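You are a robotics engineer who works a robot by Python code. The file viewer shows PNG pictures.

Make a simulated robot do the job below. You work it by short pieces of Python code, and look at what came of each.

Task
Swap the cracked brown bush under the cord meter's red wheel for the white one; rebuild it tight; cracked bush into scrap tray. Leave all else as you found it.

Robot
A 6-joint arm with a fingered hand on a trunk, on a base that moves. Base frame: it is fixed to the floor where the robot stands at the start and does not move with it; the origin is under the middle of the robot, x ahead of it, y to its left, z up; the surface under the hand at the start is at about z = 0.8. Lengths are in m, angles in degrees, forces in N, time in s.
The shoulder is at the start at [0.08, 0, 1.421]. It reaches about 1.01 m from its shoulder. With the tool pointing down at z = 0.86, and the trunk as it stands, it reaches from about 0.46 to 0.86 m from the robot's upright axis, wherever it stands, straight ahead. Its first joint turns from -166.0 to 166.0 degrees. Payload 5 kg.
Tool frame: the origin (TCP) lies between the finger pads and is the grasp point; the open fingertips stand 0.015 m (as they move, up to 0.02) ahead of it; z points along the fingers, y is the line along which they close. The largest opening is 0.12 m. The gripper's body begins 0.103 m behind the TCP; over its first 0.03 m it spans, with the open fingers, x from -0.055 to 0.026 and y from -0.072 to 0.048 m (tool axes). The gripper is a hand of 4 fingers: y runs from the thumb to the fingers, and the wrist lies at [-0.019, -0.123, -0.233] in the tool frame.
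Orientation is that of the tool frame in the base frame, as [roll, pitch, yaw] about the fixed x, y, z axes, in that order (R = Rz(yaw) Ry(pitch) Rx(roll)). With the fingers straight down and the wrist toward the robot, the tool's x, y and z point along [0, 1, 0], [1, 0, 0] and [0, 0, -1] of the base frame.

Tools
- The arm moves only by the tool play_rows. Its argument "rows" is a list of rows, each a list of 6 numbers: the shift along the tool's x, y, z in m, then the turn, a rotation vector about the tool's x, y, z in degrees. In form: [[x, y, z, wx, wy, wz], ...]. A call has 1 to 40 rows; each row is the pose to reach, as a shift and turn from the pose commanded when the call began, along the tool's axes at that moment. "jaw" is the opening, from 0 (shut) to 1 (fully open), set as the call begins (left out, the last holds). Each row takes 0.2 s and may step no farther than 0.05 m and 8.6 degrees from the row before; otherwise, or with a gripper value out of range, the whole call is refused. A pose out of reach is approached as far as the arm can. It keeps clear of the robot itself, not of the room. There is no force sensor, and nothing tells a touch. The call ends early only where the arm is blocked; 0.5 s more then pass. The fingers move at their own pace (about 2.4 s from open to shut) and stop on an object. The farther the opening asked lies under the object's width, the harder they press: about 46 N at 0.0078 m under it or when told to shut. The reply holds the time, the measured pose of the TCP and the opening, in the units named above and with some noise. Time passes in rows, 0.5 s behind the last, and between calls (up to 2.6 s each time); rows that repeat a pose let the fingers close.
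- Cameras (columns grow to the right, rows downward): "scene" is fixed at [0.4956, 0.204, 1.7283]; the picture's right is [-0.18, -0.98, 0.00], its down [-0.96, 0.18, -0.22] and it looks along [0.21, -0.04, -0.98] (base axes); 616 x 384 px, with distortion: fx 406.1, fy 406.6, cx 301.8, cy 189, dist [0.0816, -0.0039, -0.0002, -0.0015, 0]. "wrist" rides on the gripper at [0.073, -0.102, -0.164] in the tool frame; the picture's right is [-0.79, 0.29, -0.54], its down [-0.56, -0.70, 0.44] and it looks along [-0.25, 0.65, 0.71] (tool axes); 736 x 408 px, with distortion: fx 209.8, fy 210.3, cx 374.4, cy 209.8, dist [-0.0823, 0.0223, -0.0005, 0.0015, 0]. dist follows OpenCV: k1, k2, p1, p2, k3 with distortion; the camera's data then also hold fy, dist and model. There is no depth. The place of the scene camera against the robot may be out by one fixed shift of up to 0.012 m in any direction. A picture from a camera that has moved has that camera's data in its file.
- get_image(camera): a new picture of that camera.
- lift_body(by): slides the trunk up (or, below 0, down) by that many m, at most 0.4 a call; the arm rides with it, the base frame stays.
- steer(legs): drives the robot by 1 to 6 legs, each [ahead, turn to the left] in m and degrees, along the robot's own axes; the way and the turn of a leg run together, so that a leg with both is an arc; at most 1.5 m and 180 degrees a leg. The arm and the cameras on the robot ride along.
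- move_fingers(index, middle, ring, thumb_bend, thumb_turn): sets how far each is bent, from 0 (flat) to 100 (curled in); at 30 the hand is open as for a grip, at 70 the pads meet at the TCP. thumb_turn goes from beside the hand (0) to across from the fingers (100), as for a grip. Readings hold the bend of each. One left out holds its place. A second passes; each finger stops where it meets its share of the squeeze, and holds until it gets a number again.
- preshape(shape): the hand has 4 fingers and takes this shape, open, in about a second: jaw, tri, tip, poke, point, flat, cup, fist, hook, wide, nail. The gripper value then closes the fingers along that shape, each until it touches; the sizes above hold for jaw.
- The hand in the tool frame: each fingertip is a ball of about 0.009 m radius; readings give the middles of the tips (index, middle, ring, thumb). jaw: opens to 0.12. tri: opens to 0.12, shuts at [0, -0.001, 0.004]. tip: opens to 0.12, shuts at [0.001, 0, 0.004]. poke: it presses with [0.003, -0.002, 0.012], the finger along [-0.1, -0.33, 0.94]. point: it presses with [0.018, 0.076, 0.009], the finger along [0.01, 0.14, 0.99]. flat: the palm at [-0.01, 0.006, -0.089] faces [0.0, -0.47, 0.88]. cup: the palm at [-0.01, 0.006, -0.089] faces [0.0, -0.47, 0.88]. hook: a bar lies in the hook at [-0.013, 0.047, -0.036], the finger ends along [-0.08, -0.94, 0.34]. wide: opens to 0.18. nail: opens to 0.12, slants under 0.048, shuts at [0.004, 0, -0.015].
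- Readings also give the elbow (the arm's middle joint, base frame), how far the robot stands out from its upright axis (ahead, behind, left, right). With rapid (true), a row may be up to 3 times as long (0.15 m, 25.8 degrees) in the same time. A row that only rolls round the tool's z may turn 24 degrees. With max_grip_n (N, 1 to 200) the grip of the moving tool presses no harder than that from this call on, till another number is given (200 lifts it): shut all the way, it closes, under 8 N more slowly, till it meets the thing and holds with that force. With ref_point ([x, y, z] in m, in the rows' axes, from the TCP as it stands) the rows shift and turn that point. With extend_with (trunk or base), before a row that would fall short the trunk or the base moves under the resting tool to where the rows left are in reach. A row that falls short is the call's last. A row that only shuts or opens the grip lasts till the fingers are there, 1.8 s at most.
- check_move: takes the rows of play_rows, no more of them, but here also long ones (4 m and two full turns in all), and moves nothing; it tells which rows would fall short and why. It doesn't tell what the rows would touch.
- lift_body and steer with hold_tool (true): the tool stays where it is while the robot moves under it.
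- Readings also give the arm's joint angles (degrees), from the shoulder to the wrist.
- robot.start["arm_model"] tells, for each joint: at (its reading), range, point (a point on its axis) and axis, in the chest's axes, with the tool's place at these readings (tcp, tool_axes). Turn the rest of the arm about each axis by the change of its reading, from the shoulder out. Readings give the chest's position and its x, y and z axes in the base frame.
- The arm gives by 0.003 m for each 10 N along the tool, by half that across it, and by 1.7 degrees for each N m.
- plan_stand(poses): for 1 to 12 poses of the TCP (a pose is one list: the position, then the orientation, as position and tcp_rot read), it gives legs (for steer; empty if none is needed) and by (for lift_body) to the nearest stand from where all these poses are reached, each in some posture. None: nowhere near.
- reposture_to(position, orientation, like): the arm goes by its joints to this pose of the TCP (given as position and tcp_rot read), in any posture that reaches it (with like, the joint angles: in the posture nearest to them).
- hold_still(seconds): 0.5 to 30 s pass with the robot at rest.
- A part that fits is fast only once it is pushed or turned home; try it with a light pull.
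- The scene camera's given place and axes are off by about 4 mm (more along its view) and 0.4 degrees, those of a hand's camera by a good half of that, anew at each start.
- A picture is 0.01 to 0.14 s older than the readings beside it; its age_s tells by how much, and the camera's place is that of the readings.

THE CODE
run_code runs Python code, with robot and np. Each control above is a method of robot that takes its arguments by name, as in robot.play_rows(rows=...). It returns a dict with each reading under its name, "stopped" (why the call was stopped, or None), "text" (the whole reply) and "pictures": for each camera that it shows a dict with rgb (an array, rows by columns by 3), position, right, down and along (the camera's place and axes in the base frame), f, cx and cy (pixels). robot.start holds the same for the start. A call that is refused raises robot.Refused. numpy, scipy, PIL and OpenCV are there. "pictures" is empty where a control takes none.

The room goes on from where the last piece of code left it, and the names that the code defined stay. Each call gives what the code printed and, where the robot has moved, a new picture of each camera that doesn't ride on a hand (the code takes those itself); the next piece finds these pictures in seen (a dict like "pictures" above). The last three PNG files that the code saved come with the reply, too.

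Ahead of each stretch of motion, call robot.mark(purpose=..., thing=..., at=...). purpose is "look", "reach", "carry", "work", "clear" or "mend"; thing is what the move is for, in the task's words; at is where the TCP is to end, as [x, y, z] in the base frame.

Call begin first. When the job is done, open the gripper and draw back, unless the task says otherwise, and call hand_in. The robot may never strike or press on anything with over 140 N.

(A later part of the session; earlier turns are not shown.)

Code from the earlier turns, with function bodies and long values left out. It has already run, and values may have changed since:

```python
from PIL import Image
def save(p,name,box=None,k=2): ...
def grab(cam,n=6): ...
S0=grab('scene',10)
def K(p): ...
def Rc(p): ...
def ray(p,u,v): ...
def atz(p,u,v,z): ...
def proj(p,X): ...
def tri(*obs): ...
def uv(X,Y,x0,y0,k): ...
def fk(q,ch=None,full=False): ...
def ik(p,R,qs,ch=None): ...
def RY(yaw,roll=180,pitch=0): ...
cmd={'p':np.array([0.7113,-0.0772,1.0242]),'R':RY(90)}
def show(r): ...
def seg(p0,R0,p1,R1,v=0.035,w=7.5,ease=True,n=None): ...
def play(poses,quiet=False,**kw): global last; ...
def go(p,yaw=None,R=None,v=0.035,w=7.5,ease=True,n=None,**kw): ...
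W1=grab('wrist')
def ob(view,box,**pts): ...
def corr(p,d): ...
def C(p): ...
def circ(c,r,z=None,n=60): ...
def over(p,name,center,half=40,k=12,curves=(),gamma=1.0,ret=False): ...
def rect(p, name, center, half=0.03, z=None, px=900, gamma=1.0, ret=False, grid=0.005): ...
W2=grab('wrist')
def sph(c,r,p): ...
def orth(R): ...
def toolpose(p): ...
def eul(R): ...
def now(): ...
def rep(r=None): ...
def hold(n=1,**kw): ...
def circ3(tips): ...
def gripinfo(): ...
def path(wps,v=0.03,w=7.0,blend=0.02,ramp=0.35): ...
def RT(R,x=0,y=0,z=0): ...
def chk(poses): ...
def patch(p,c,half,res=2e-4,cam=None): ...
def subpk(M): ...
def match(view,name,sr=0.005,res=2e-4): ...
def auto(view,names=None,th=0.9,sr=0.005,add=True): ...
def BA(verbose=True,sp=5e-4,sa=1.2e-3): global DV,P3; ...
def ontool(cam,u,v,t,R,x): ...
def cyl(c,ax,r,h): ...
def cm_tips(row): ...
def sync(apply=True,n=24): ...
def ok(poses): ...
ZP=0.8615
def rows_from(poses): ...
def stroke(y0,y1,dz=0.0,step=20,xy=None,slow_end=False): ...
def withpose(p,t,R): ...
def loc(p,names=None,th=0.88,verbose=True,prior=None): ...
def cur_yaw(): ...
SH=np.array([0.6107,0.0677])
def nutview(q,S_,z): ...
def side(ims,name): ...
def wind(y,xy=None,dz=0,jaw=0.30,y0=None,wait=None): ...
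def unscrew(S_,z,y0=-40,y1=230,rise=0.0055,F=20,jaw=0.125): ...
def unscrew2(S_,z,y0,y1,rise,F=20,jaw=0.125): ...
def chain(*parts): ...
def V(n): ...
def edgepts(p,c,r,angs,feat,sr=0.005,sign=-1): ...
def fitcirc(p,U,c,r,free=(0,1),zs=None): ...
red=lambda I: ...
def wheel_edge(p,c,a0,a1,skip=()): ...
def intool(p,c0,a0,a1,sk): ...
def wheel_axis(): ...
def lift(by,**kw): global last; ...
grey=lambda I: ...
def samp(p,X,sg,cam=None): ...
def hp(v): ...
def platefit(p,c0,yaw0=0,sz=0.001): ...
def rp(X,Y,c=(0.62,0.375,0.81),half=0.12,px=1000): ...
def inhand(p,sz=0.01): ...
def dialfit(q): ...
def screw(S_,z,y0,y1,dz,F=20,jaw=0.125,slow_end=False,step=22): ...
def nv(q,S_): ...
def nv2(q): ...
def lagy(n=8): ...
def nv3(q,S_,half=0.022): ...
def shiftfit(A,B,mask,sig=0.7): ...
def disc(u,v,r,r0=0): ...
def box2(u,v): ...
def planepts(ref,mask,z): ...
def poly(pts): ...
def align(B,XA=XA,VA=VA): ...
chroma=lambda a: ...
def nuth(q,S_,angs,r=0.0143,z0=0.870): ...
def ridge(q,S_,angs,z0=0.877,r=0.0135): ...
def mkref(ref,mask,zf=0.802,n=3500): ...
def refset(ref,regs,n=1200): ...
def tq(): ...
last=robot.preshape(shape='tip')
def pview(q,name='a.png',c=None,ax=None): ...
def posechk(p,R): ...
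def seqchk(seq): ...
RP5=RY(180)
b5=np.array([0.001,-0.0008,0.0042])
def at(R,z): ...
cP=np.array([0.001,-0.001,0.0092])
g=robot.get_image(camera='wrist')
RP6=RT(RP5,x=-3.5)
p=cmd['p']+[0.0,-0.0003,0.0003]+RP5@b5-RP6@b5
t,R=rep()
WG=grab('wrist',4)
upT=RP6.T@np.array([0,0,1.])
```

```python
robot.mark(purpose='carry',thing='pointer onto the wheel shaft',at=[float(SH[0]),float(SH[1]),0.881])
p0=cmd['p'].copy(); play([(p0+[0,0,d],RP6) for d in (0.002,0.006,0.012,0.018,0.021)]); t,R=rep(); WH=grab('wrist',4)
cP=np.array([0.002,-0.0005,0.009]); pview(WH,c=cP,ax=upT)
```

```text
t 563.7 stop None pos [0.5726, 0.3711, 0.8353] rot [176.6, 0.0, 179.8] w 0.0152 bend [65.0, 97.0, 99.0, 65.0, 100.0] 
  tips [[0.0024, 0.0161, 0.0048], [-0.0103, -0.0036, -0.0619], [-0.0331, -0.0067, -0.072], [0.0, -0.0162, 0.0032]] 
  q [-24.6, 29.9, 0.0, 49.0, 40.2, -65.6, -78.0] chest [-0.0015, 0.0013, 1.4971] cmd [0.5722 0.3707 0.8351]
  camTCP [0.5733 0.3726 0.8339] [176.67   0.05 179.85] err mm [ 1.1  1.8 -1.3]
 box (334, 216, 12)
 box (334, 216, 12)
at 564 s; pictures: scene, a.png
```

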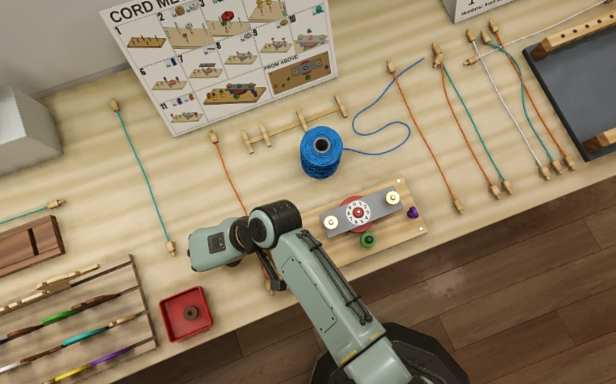

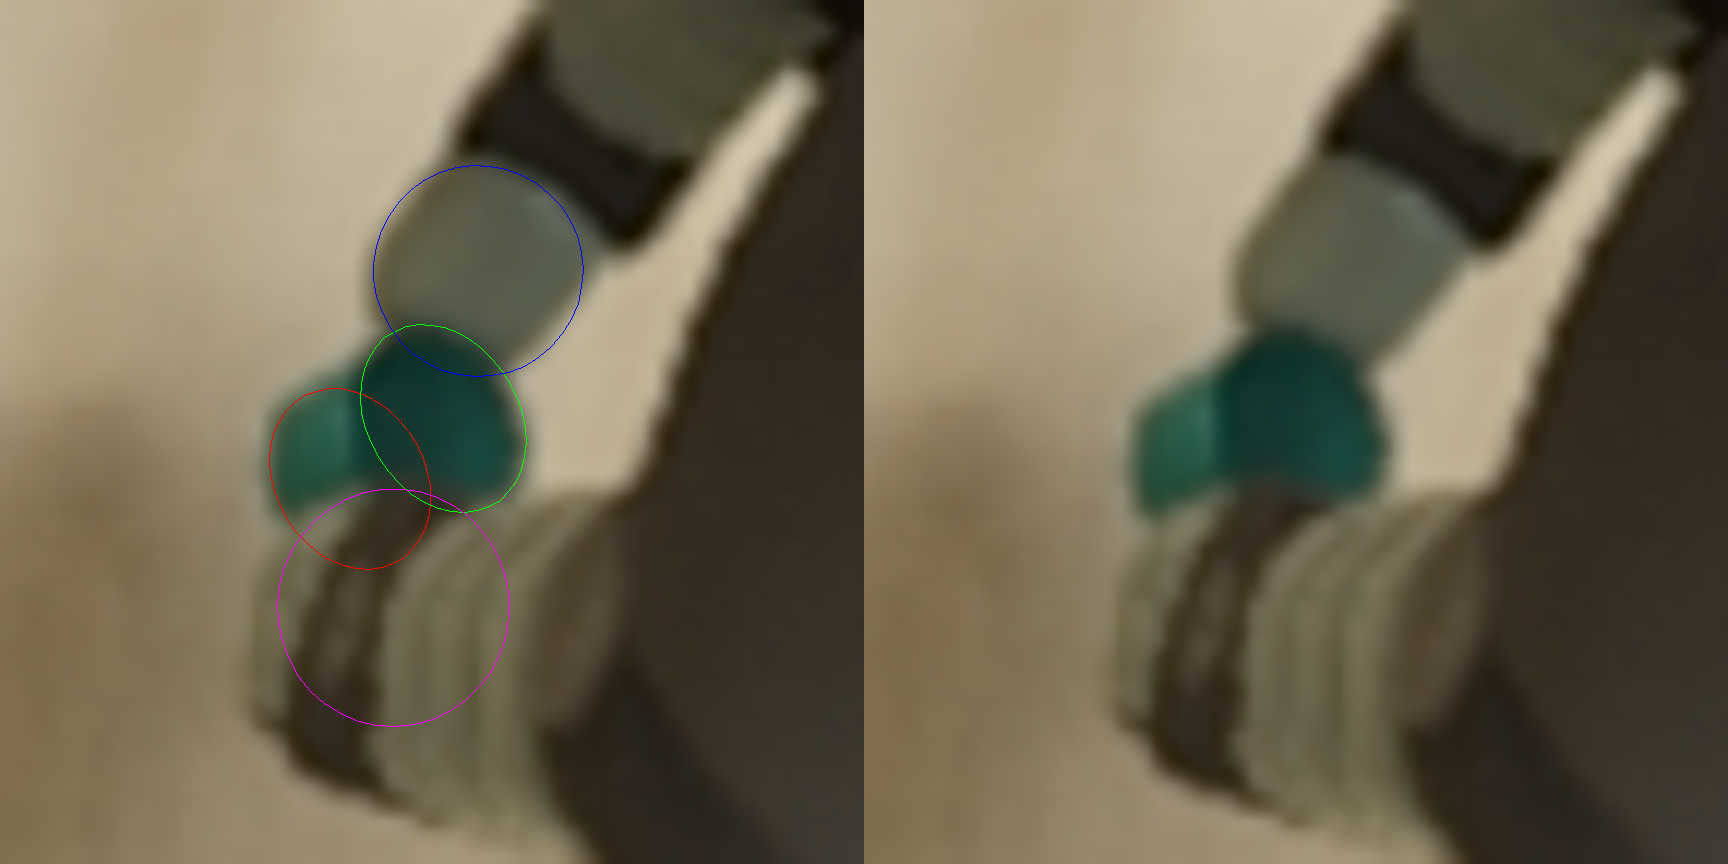

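```python
RQ=RT(RY(97),x=-3.5); cB=cP-0.007*upT
pQ=np.r_[SH,0.8775]-RQ@cB+[-0.001,0,0]; print(pQ)
ps=path([((0.575,0.36,0.905),RT(RY(172),x=-3.5)),((0.606,0.11,0.925),RT(RY(104),x=-3.5)),(pQ+[0,0,0.02],RQ),(pQ,RQ)],v=0.026,w=7.5,blend=0.015)
assert ok(ps); play(ps); rep()
WI=grab('wrist',6); q=loc(WI); t,R=toolpose(q); print('bottom',t+R@cB,'SH',SH)
def qview(q,name='a.png'):
    t,R=toolpose(q)
    side([over(q,'',(366,254),30,14,cyl(t+R@cP,R@upT,0.008,0.014)+[circ(SH,.0115,0.863),circ(SH,.003,0.8705),circ(SH,.026,ZP)],gamma=0.7,ret=True),over(q,'',(366,254),30,14,[],gamma=0.7,ret=True)],name)
qview(q); Image.fromarray(WI['rgb']).resize((1472,816),Image.BICUBIC).save('W.png')
```

```text
[0.6099 0.0657 0.8935]
t 567.6 stop None pos [0.611, 0.0646, 0.895] rot [176.7, 0.2, 97.2] w 0.0153 bend [65.0, 97.0, 99.0, 65.0, 100.0] 
  tips [[0.0024, 0.0161, 0.0048], [-0.0103, -0.0036, -0.0619], [-0.0331, -0.0067, -0.072], [0.0, -0.0162, 0.0032]] 
  q [-4.2, 2.7, 0.0, 98.4, 2.0, -60.8, -3.3] chest [-0.0015, 0.0012, 1.4971] cmd [0.6099 0.0657 0.8935]
  camTCP [0.6105 0.0648 0.8939] [176.86   0.35  97.13] err mm [ 0.7 -0.9  0.4]
loc ['sTL', 'sBL', 'spool', 'y1', 'y2', 'gcap'] tcp [0.6107 0.0658 0.8936] -cmd mm [0.8 0.1 0.1] rms px 0.12
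bottom [0.6105 0.0677 0.8776] SH [0.6107 0.0677]
 box (336, 224, 14)
 box (336, 224, 14)
at 568 s; pictures: scene, a.png, W.png
```

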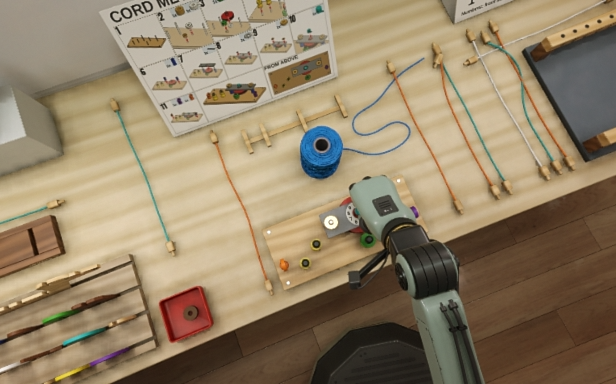

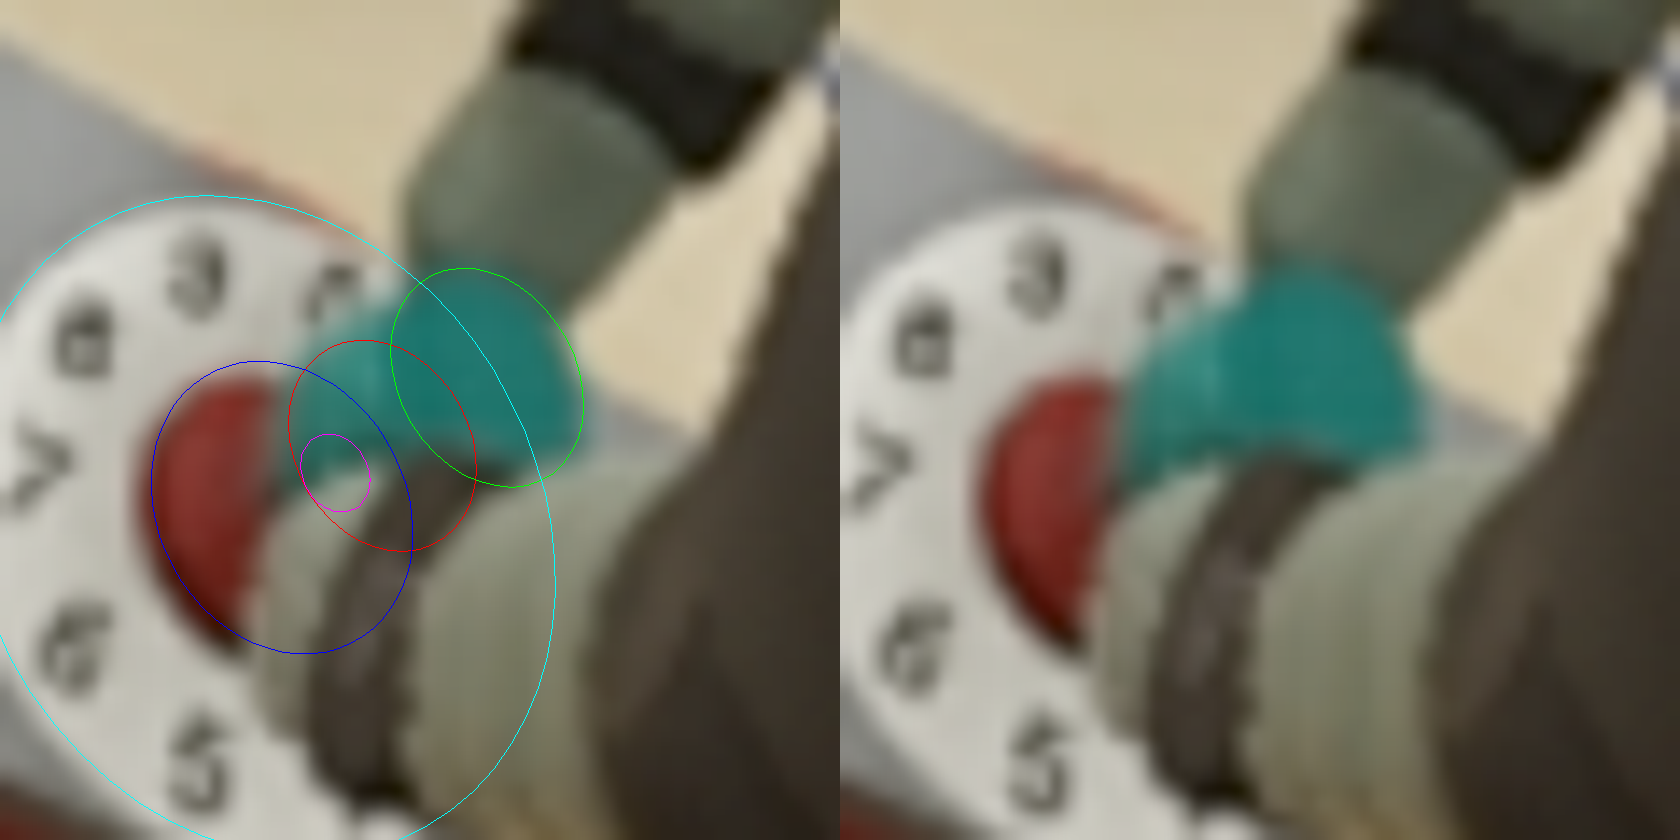

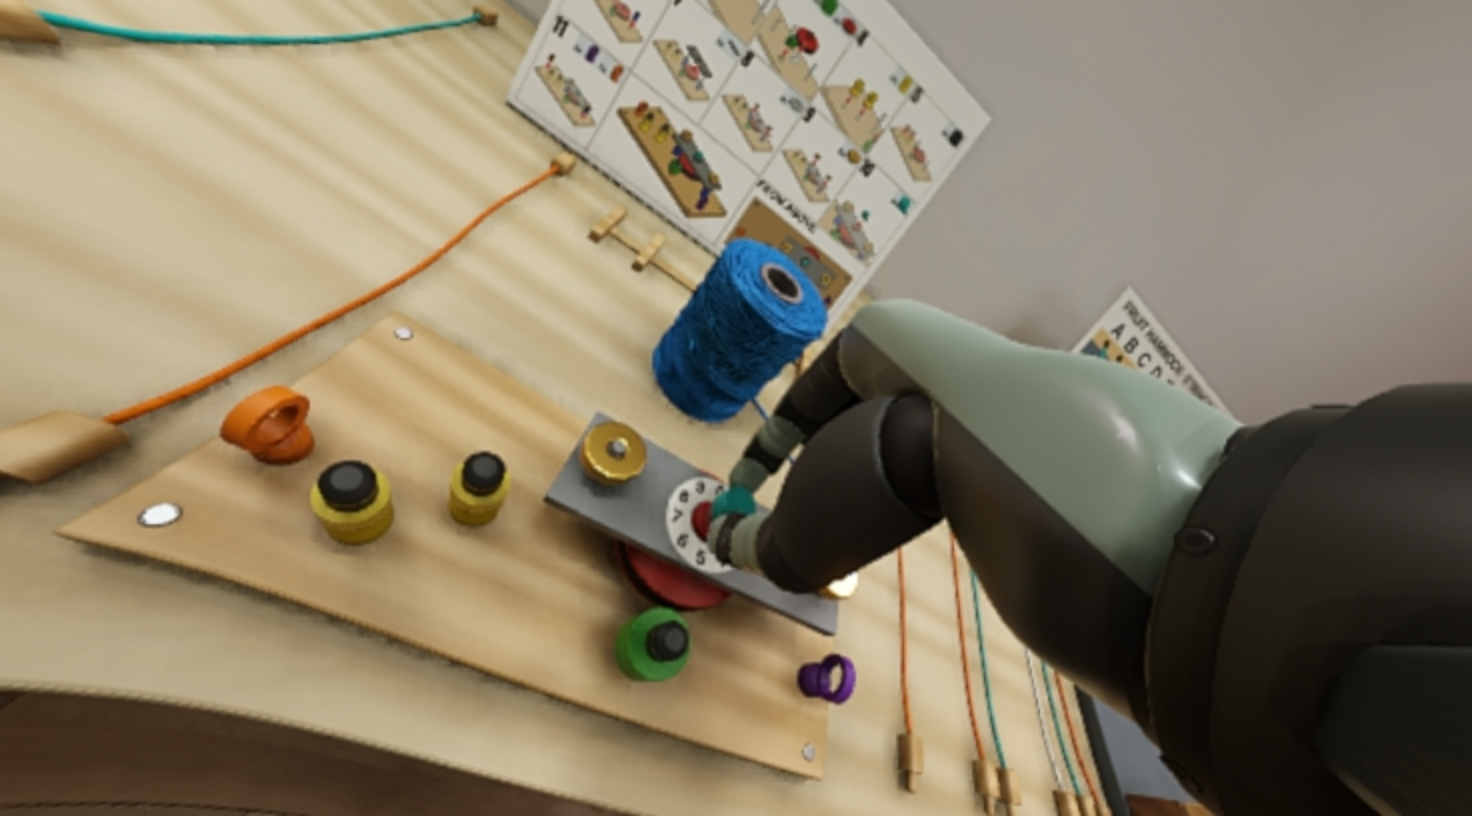

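```python
lift(-0.0105); rep()
WJ=grab('wrist',6); q=loc(WJ); t,R=toolpose(q); print('bottom',t+R@cB,'SH',SH); qview(q)
```

```text
t 568.4 stop None pos [0.6109, 0.0652, 0.8846] rot [176.7, 0.2, 97.2] w 0.0155 bend [65.0, 97.0, 99.0, 65.0, 100.0] 
  tips [[0.0024, 0.0161, 0.0048], [-0.0103, -0.0036, -0.0619], [-0.0331, -0.0067, -0.072], [0.0, -0.0162, 0.0032]] 
  q [-4.2, 2.6, 0.0, 98.3, 2.0, -60.7, -3.3] chest [-0.0, -0.0001, 1.4882] cmd [0.6099 0.0657 0.883 ]
  camTCP [0.6104 0.0667 0.8843] [176.77   0.34  97.25] err mm [0.5 1.  1.2]
loc ['sTL', 'sBL', 'spool', 'y1', 'y2', 'gcap'] tcp [0.6107 0.0657 0.884 ] -cmd mm [0.9 0.  1. ] rms px 0.09
bottom [0.6105 0.0676 0.868 ] SH [0.6107 0.0677]
 box (336, 224, 14)
 box (336, 224, 14)
at 568 s; pictures: scene, a.png
```

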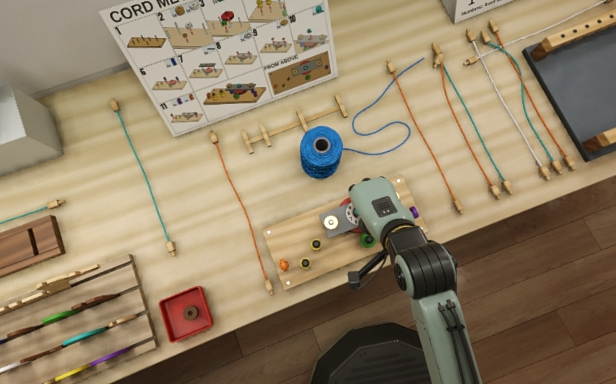

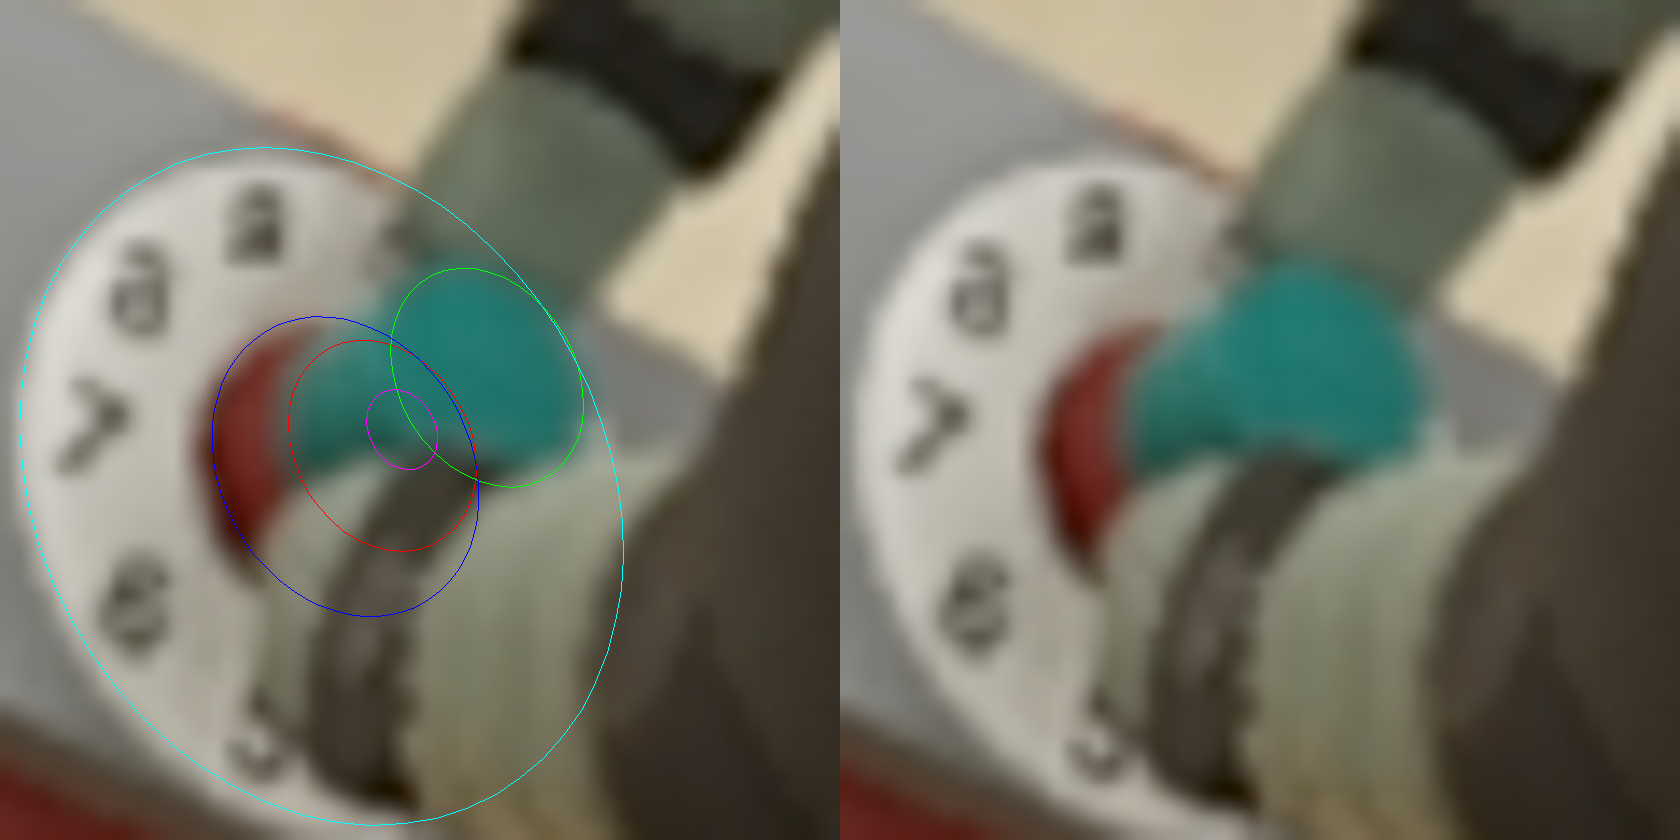

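```python
cmd['p'][2]=0.884
lift(-0.005); rep()
WK=grab('wrist',6); q=loc(WK); t,R=toolpose(q); print('bottom',t+R@cB,'SH',SH); qview(q)
q2o=loc(W2,verbose=False)
side([over(x,'',np.r_[SH,0.872],26,14,[circ(SH,.008,0.879),circ(SH,.008,0.865),circ(SH,.0115,0.863)],gamma=0.7,ret=True) for x in (q2o,q)],'b.png')
```

```text
t 568.9 stop None pos [0.6109, 0.0646, 0.8816] rot [176.5, 0.2, 97.3] w 0.0156 bend [65.0, 97.0, 99.0, 65.0, 100.0] 
  tips [[0.0024, 0.0161, 0.0048], [-0.0103, -0.0036, -0.0619], [-0.0331, -0.0067, -0.072], [0.0, -0.0162, 0.0032]] 
  q [-4.2, 2.7, 0.0, 98.3, 2.0, -60.6, -3.3] chest [-0.0006, -0.0011, 1.4848] cmd [0.6099 0.0657 0.879 ]
  camTCP [0.6114 0.0654 0.8801] [176.61   0.36  97.16] err mm [ 1.5 -0.3  1.1]
loc ['sTL', 'sBL', 'spool', 'y1', 'y2', 'gcap'] tcp [0.611  0.0659 0.8809] -cmd mm [1.1 0.2 1.9] rms px 0.1
bottom [0.6108 0.0678 0.8649] SH [0.6107 0.0677]
 box (336, 224, 14)
 box (336, 224, 14)
 box (343, 229, 14)
 box (340, 227, 14)
at 569 s; pictures: scene, a.png, b.png
```

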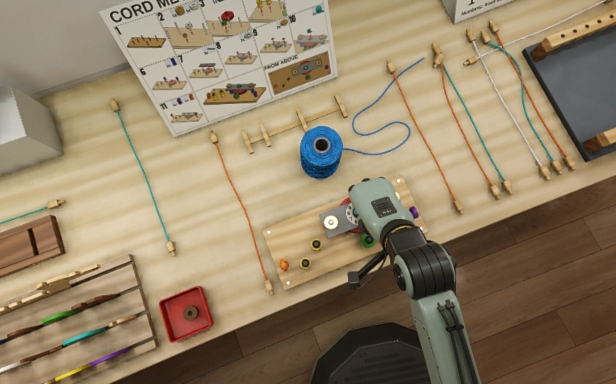

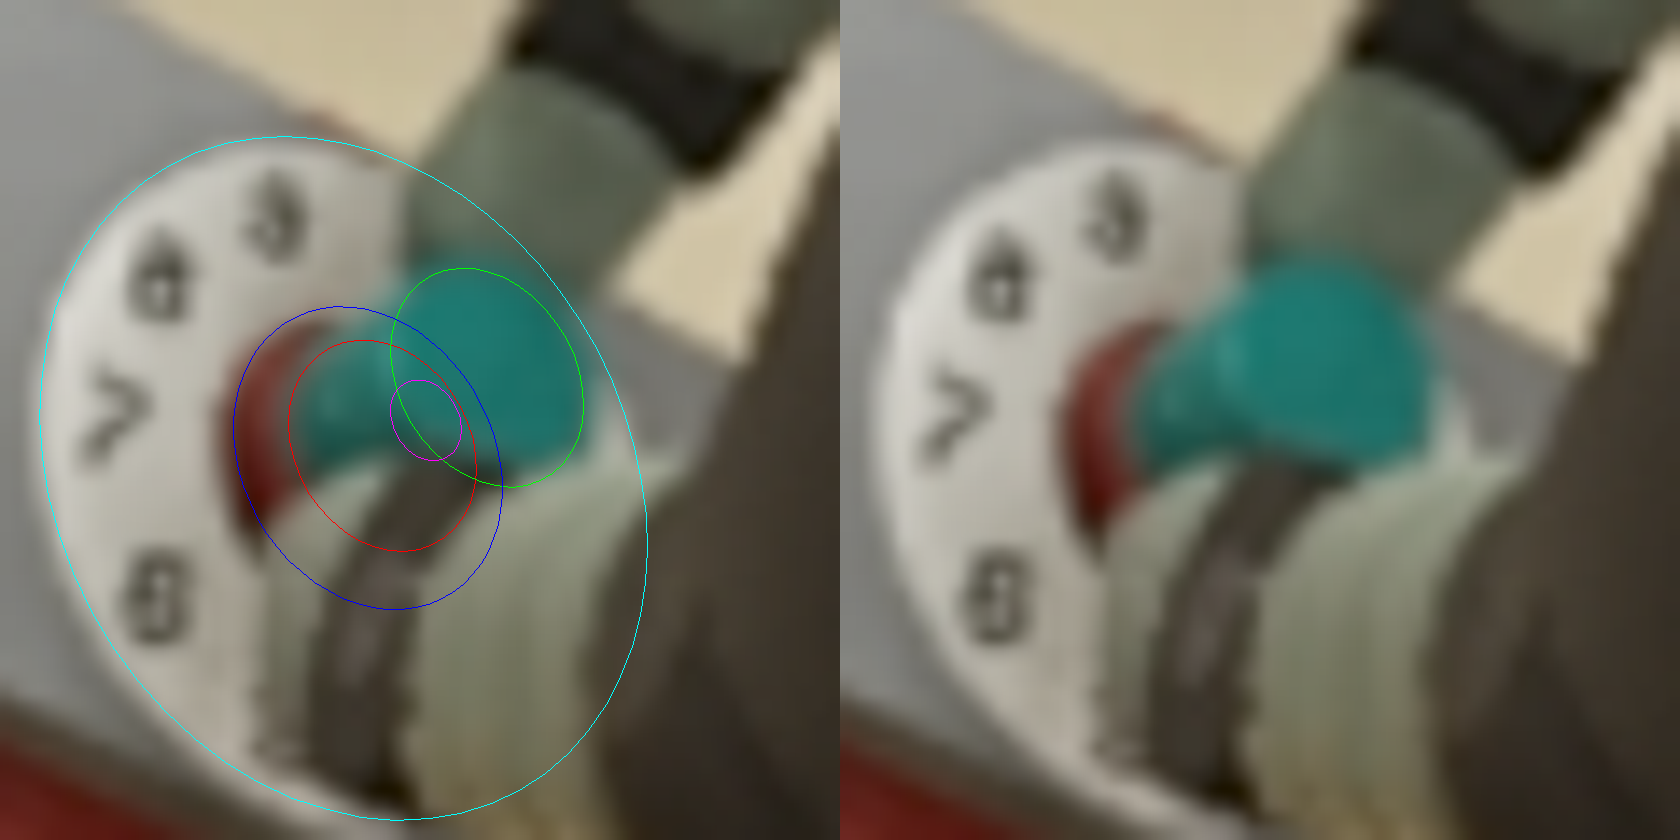

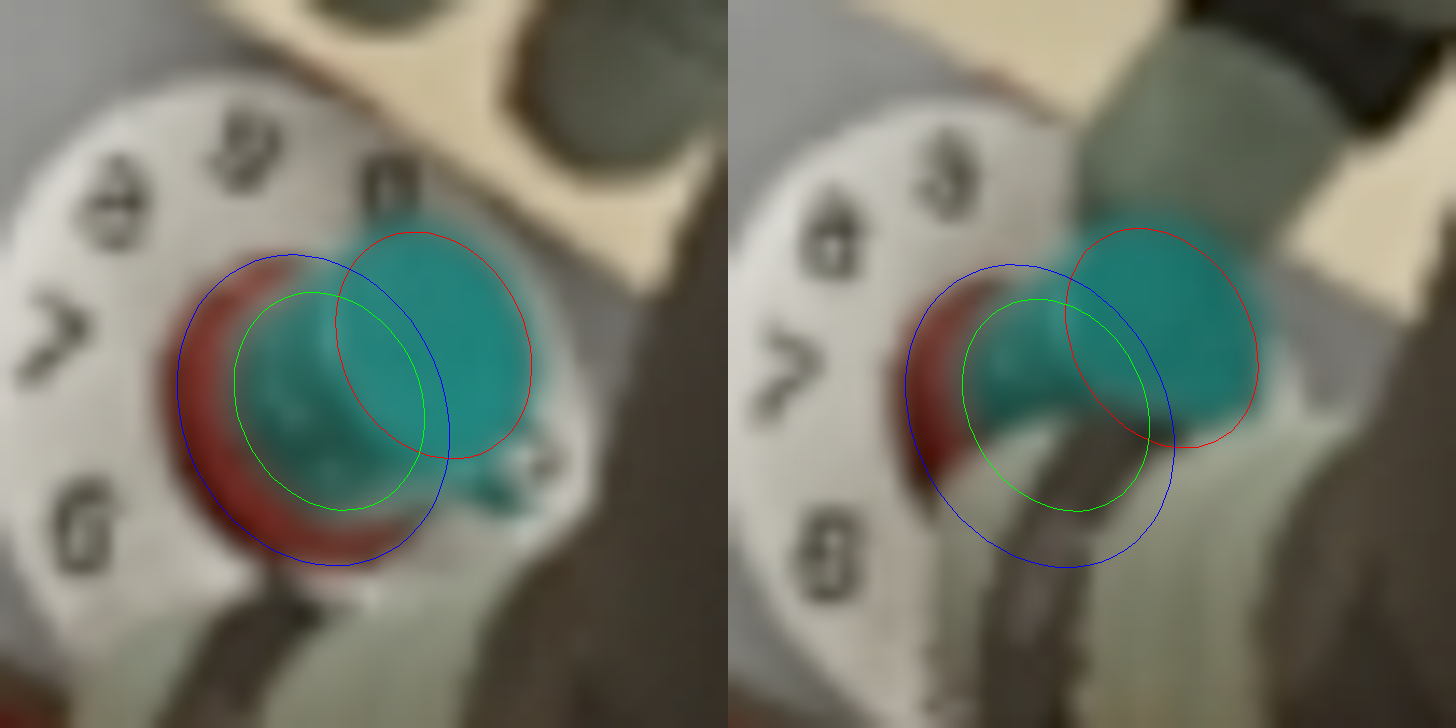

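```python
cmd['p'][2]=0.8807
robot.mark(purpose='work',thing='press the pointer home',at=[0.589,0.064,0.884])
r=hold(1,jaw=0.22,quiet=True); WL=grab('wrist',5); qL=loc(WL); ti=np.array(r['fingertips'][0]); print(ti)
pP=np.r_[SH,0.8795+0.0095+0.004]-RQ@ti+[-0.0008,0,0]; print(pP)
ps=path([(cmd['p']+[0,0,0.018],RQ),(pP+[0,0,0.003],RQ),(pP,RQ)],v=0.012,blend=0.006); assert ok(ps); play(ps); rep()
WM=grab('wrist',5); q=loc(WM); t,R=toolpose(q); tip=t+R@np.array(last['fingertips'][0]); print('index',tip)
side([over(qL,'',np.r_[SH,0.872],26,14,[circ(SH,.008,0.879),circ(SH,.008,0.865),circ(SH,.0115,0.863)],gamma=0.7,ret=True),over(q,'',np.r_[SH,0.876],26,14,[circ(SH,.008,0.879),circ(SH,.008,0.865),sph(tip,0.009,q)],gamma=0.7,ret=True)],'a.png')
```

```text
loc ['sTL', 'sBL', 'spool', 'y1', 'y2', 'gcap'] tcp [0.6104 0.0657 0.8795] -cmd mm [ 0.5  0.  -1.2] rms px 0.13
[0.0005 0.0215 0.0052]
[0.5883 0.0645 0.8969]
t 575.5 stop None pos [0.5894, 0.0634, 0.8976] rot [176.3, 0.2, 97.2] w 0.0271 bend [59.0, 93.0, 95.0, 61.0, 100.0] 
  tips [[0.001, 0.024, 0.0054], [-0.0109, -0.0041, -0.0557], [-0.0323, -0.0079, -0.0655], [0.0003, -0.0224, 0.0034]] 
  q [-4.3, -0.1, 0.0, 104.0, 1.9, -63.3, -3.1] chest [-0.0002, -0.001, 1.4849] cmd [0.5883 0.0645 0.8969]
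  camTCP [0.5912 0.0647 0.8968] [176.39   0.29  97.15] err mm [ 2.9  0.2 -0. ]
loc ['sTL', 'sBL', 'spool', 'y1', 'y2'] tcp [0.5908 0.0651 0.8967] -cmd mm [ 2.4  0.6 -0.2] rms px 0.14
index [0.6148 0.0691 0.8928]
 box (341, 225, 14)
 box (341, 216, 14)
at 576 s; pictures: scene, a.png
```

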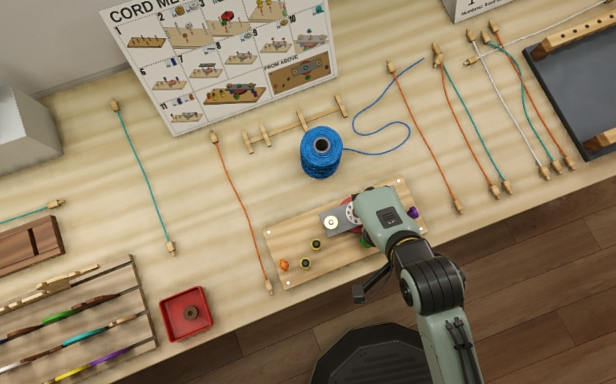

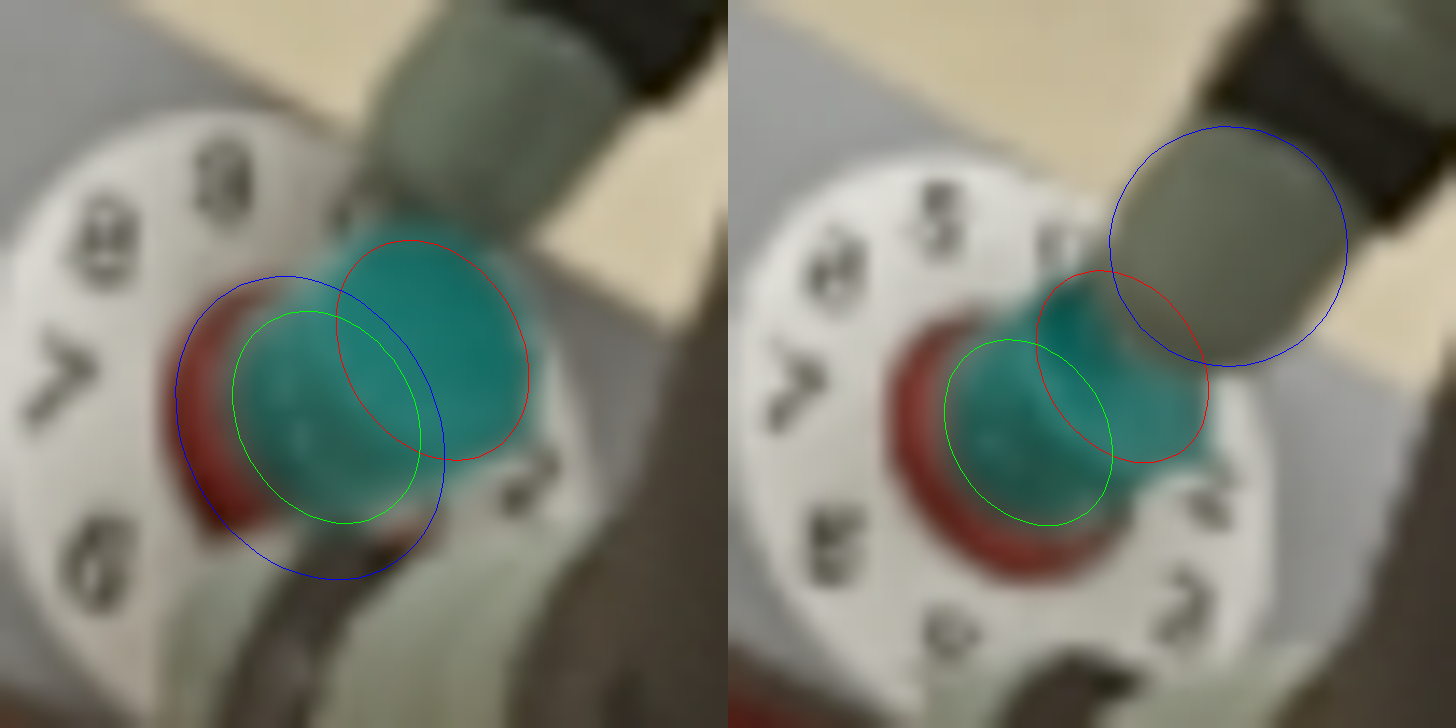

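```python
p0=cmd['p']+[-0.0055,-0.0014,0]
play([(p0+d,RQ) for d in np.array([(0.002,0.0005,-0.0005),(0,0,-0.002),(0,0,-0.005),(0,0,-0.008),(0,0,-0.011),(0,0,-0.013)])]); rep()
WN=grab('wrist',5); q=loc(WN); t,R=toolpose(q); tip=t+R@np.array(last['fingertips'][0]); print('index',tip)
side([over(q,'',np.r_[SH,0.876],26,14,[circ(SH,.008,0.879),circ(SH,.008,0.865),sph(tip,0.009,q)],gamma=0.7,ret=True),over(q,'',np.r_[SH,0.876],26,14,[],gamma=0.7,ret=True)],'a.png')
```

```text
t 577.2 stop None pos [0.5892, 0.065, 0.8954] rot [174.4, 0.1, 97.1] w 0.0281 bend [59.0, 93.0, 95.0, 61.0, 100.0] 
  tips [[0.001, 0.024, 0.0054], [-0.0109, -0.0041, -0.0557], [-0.0323, -0.0079, -0.0655], [0.0003, -0.0224, 0.0034]] 
  q [-4.2, -1.3, 0.0, 104.2, 2.3, -60.5, -3.3] chest [-0.0018, -0.0004, 1.4856] cmd [0.5828 0.0631 0.8839]
  camTCP [0.5897 0.0649 0.8944] [174.56   0.13  97.11] err mm [ 6.8  1.8 10.5]
loc ['sBL', 'spool', 'y1', 'y2'] tcp [0.5897 0.0653 0.8953] -cmd mm [ 6.8  2.2 11.4] rms px 0.1
index [0.6138 0.0694 0.8922]
 box (342, 216, 14)
 box (342, 216, 14)
at 577 s; pictures: scene, a.png
```

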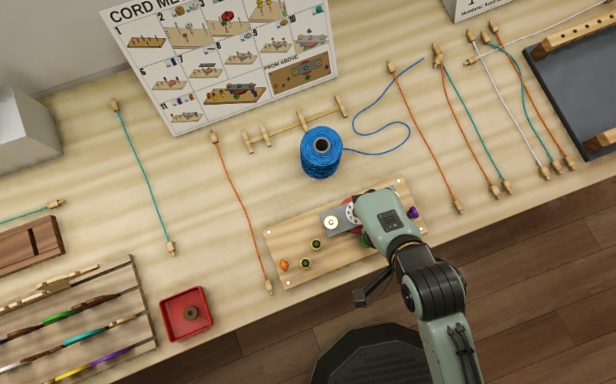

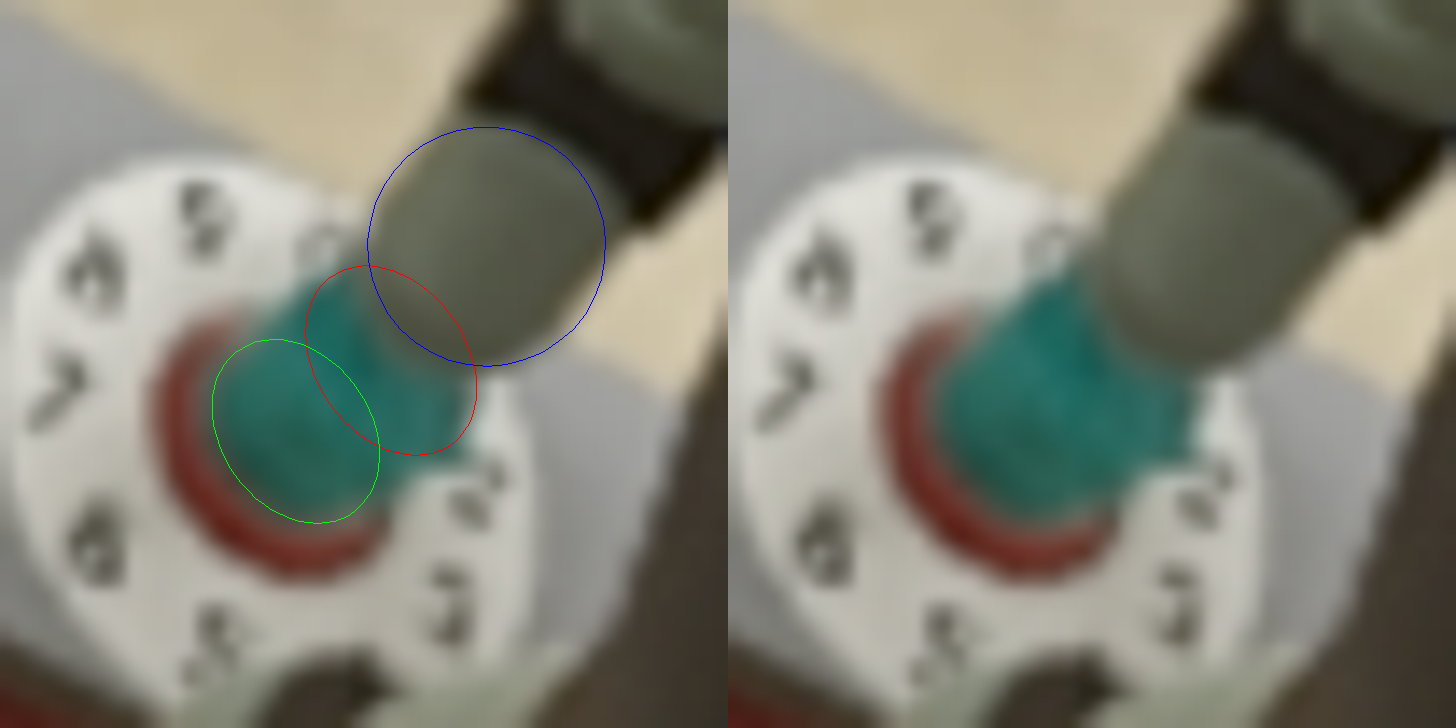

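```python
robot.mark(purpose='work',thing='light pull on the pointer',at=[0.6097,0.0657,0.8795])
pG=np.array([0.6095,0.066,0.879])
ps=path([((0.587,0.0645,0.900),RQ),(pG+[0,0,0.019],RQ),(pG,RQ)],v=0.012,blend=0.005); assert ok(ps); play(ps,jaw=0.25); rep()
WO=grab('wrist',8); qO=loc(WO)
side([over(x,'',np.r_[SH,0.872],21,14,[circ(SH,.008,0.879),circ(SH,.008,0.865),circ(SH,.0115,0.863)],gamma=0.7,ret=True) for x in (q2o,qL,qO)],'a.png')
```

```text
t 579.3 stop None pos [0.6091, 0.0645, 0.8781] rot [176.6, 0.0, 97.2] w 0.0324 bend [60.0, 93.0, 95.0, 60.0, 100.0] 
  tips [[0.0016, 0.024, 0.0039], [-0.0109, -0.0041, -0.0557], [-0.0323, -0.0079, -0.0655], [0.0005, -0.0253, 0.0015]] 
  q [-4.2, 2.6, 0.0, 97.8, 2.2, -60.1, -3.4] chest [0.0003, -0.0003, 1.4852] cmd [0.6095 0.066  0.879 ]
  camTCP [0.6108 0.0666 0.878 ] [176.8    0.06  97.18] err mm [ 1.3  0.6 -1. ]
loc ['sTL', 'sBL', 'spool', 'y1', 'y2', 'gcap'] tcp [0.6103 0.0661 0.8772] -cmd mm [ 0.8  0.1 -1.8] rms px 0.14
 box (348, 234, 14)
 box (346, 230, 14)
 box (348, 230, 14)
at 585 s; pictures: scene, a.png
```

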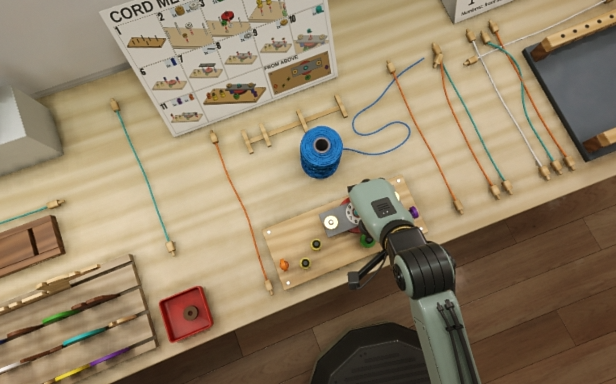

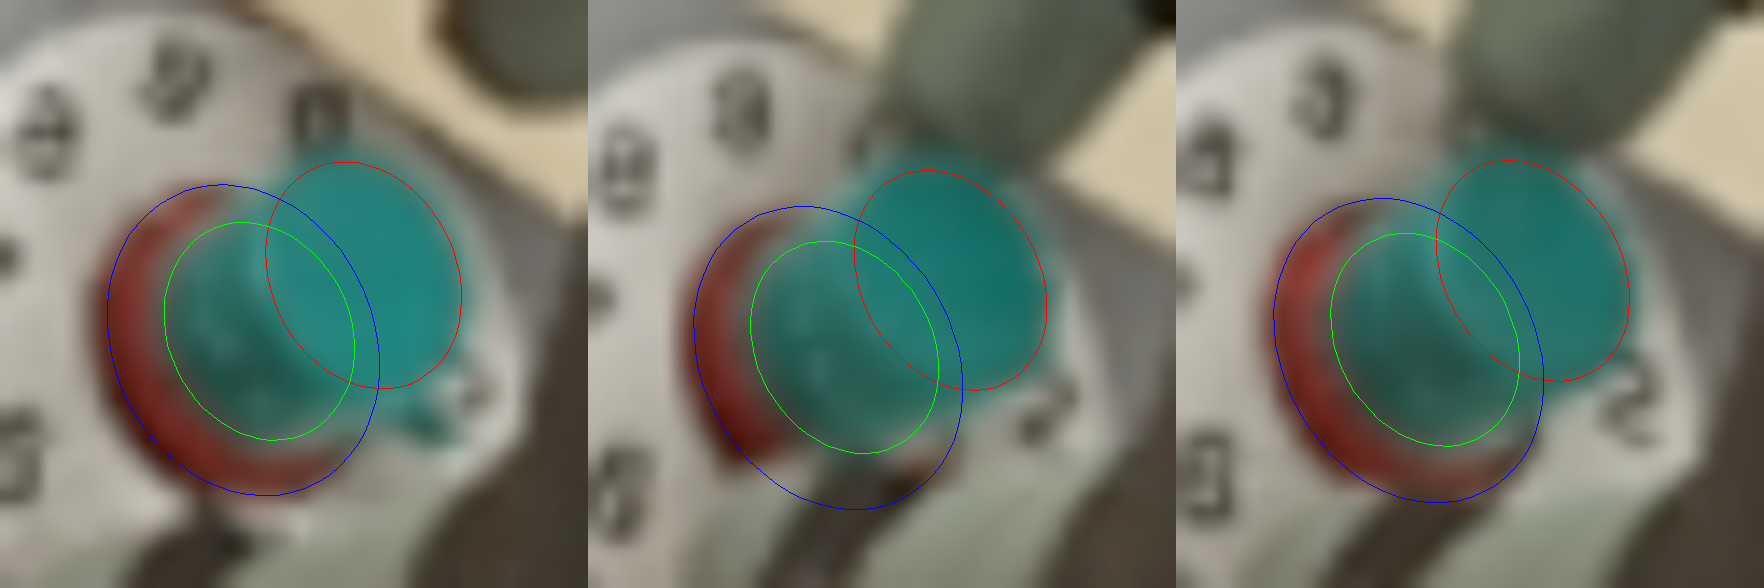

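```python
qM=loc(WM,verbose=False); qN=loc(WN,verbose=False); q1o=loc(W1,verbose=False)
side([rect(x,'',np.r_[SH,0.8665],0.028,px=450,ret=True,grid=0.004) for x in (q2o,S0 if 'rgb' in S0 else q1o,qM,qN)],'a.png')
```

```text
at 585 s; pictures: a.png
```

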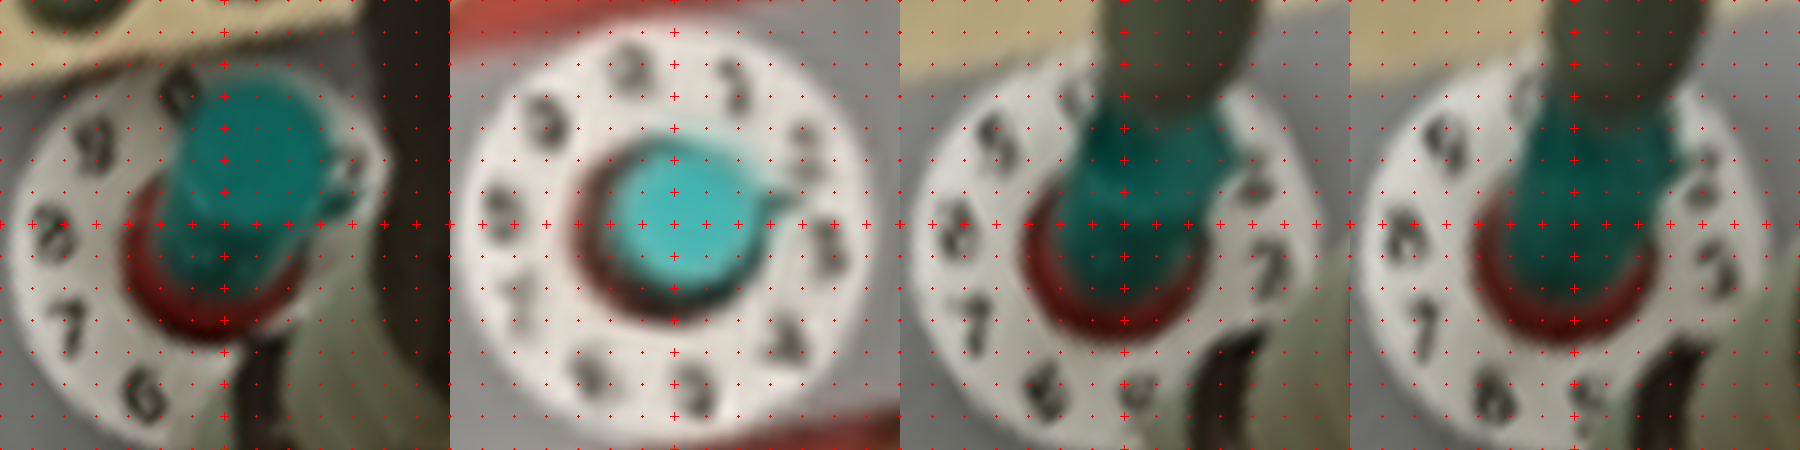

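```python
r=play([(cmd['p']+[0,0,0.0012],RQ)],jaw=0.098,max_grip_n=2.5,quiet=True); r=hold(2); rep()
WP_=grab('wrist',6); qP=loc(WP_)
go(cmd['p']+[0,0,0.004],n=3); rep()
WQ=grab('wrist',6); qQ=loc(WQ)
side([over(x,'',np.r_[SH,0.872],21,14,[circ(SH,.008,0.879),circ(SH,.008,0.865),circ(SH,.0115,0.863)],gamma=0.7,ret=True) for x in (qO,qP,qQ)],'a.png')
```

```text
t 589.3 stop None pos [0.6069, 0.066, 0.8796] rot [176.8, 0.0, 97.1] w 0.0255 bend [63.0, 96.0, 98.0, 63.0, 100.0] 
  tips [[0.0019, 0.0196, 0.0044], [-0.0104, -0.0039, -0.0622], [-0.034, -0.0078, -0.071], [0.0003, -0.0216, 0.0039]] 
  q [-4.4, 2.5, 0.0, 98.1, 2.0, -60.5, -3.1] chest [0.0001, -0.0003, 1.4851] cmd [0.6095 0.066  0.8802]
  camTCP [0.6093 0.0669 0.879 ] [176.79   0.12  97.13] err mm [-0.2  0.9 -1.2]
loc ['sTL', 'sBL', 'spool', 'y1', 'y2', 'gcap'] tcp [0.6088 0.0668 0.8783] -cmd mm [-0.7  0.8 -1.9] rms px 0.12
t 594.9 stop None pos [0.6101, 0.0647, 0.8821] rot [176.7, 0.1, 97.2] w 0.0168 bend [63.0, 93.0, 96.0, 66.0, 100.0] 
  tips [[0.0021, 0.019, 0.0053], [-0.0126, -0.0048, -0.0565], [-0.0338, -0.0083, -0.0664], [-0.0001, -0.0179, 0.0034]] 
  q [-4.2, 2.6, 0.0, 98.5, 2.2, -60.8, -3.3] chest [0.0008, -0.0002, 1.4851] cmd [0.6095 0.066  0.8842]
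  camTCP [0.6111 0.0679 0.8801] [176.59   0.08  97.14] err mm [ 1.6  1.9 -4.1]
loc ['sTL', 'sBL', 'spool', 'y1', 'y2', 'gcap'] tcp [0.6107 0.0663 0.8814] -cmd mm [ 1.2  0.3 -2.8] rms px 0.12
 box (348, 230, 14)
 box (348, 230, 14)
 box (345, 232, 14)
at 595 s; pictures: scene, a.png
```

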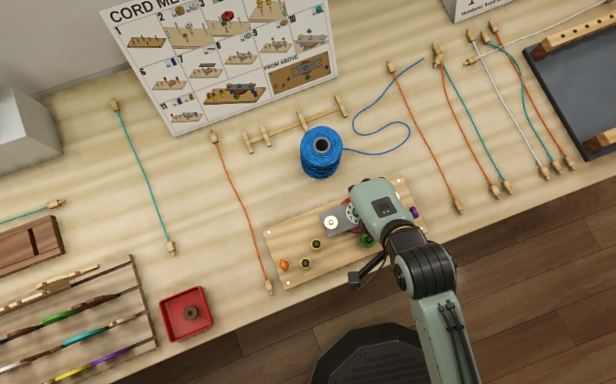

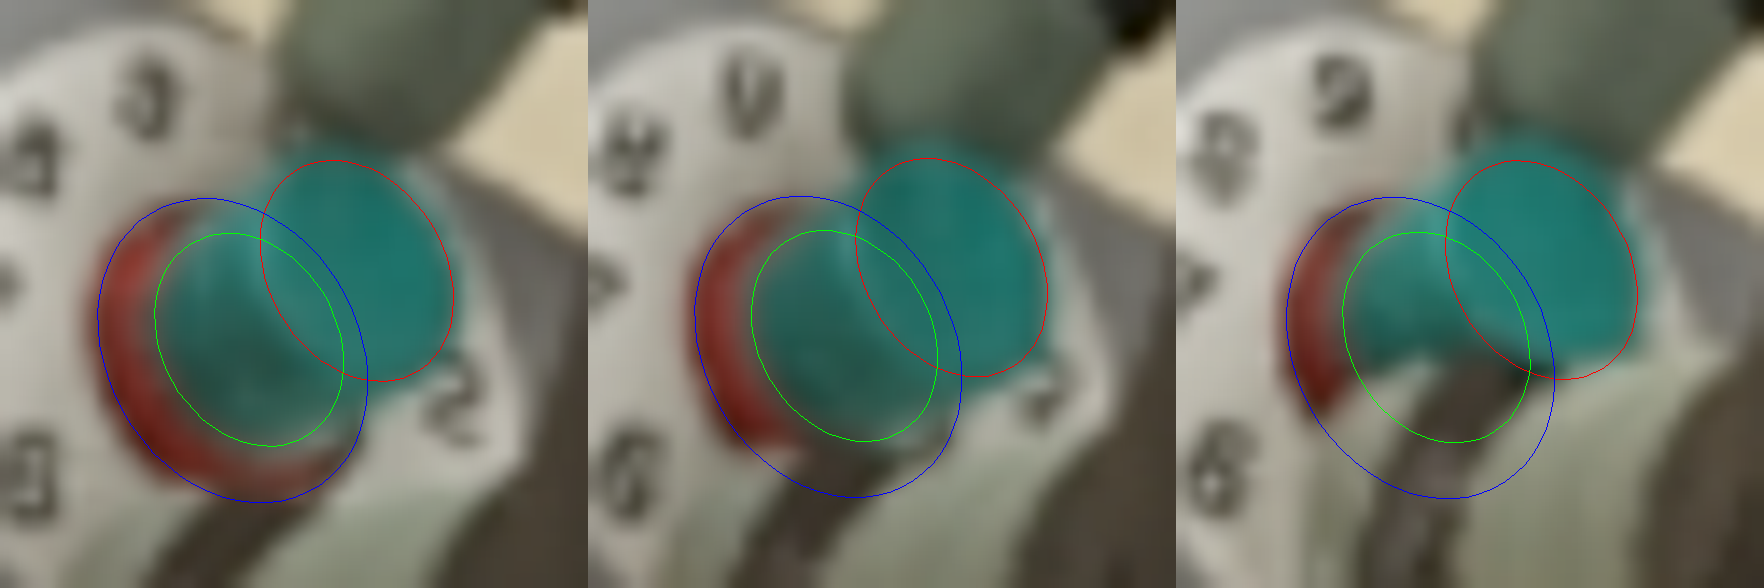

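```python
play([(cmd['p']+[0,0,d],RQ) for d in (0,0.001,0.0022,0.003)]); rep()
WR=grab('wrist',3); qR=loc(WR)
side([over(x,'',np.r_[SH,0.872],21,14,[circ(SH,.008,0.879),circ(SH,.008,0.865),circ(SH,.0115,0.863)],gamma=0.7,ret=True) for x in (qO,qQ,qR)],'a.png')
```

```text
t 595.9 stop None pos [0.6097, 0.0654, 0.8855] rot [176.7, 0.1, 97.2] w 0.0145 bend [64.0, 96.0, 98.0, 66.0, 100.0] 
  tips [[0.0005, 0.0168, 0.005], [-0.0122, -0.0039, -0.0611], [-0.0334, -0.0066, -0.0697], [0.001, -0.0157, 0.0044]] 
  q [-4.3, 2.6, 0.0, 99.1, 2.1, -61.3, -3.2] chest [0.0002, 0.0002, 1.4846] cmd [0.6095 0.066  0.8872]
  camTCP [0.6121 0.0674 0.885 ] [176.6    0.11  97.29] err mm [ 2.6  1.4 -2.2]
loc ['sTL', 'sBL', 'spool', 'y1', 'y2', 'gcap'] tcp [0.6101 0.0669 0.8846] -cmd mm [ 0.6  0.9 -2.6] rms px 0.13
 box (348, 230, 14)
 box (345, 232, 14)
 box (344, 233, 14)
at 596 s; pictures: scene, a.png
```

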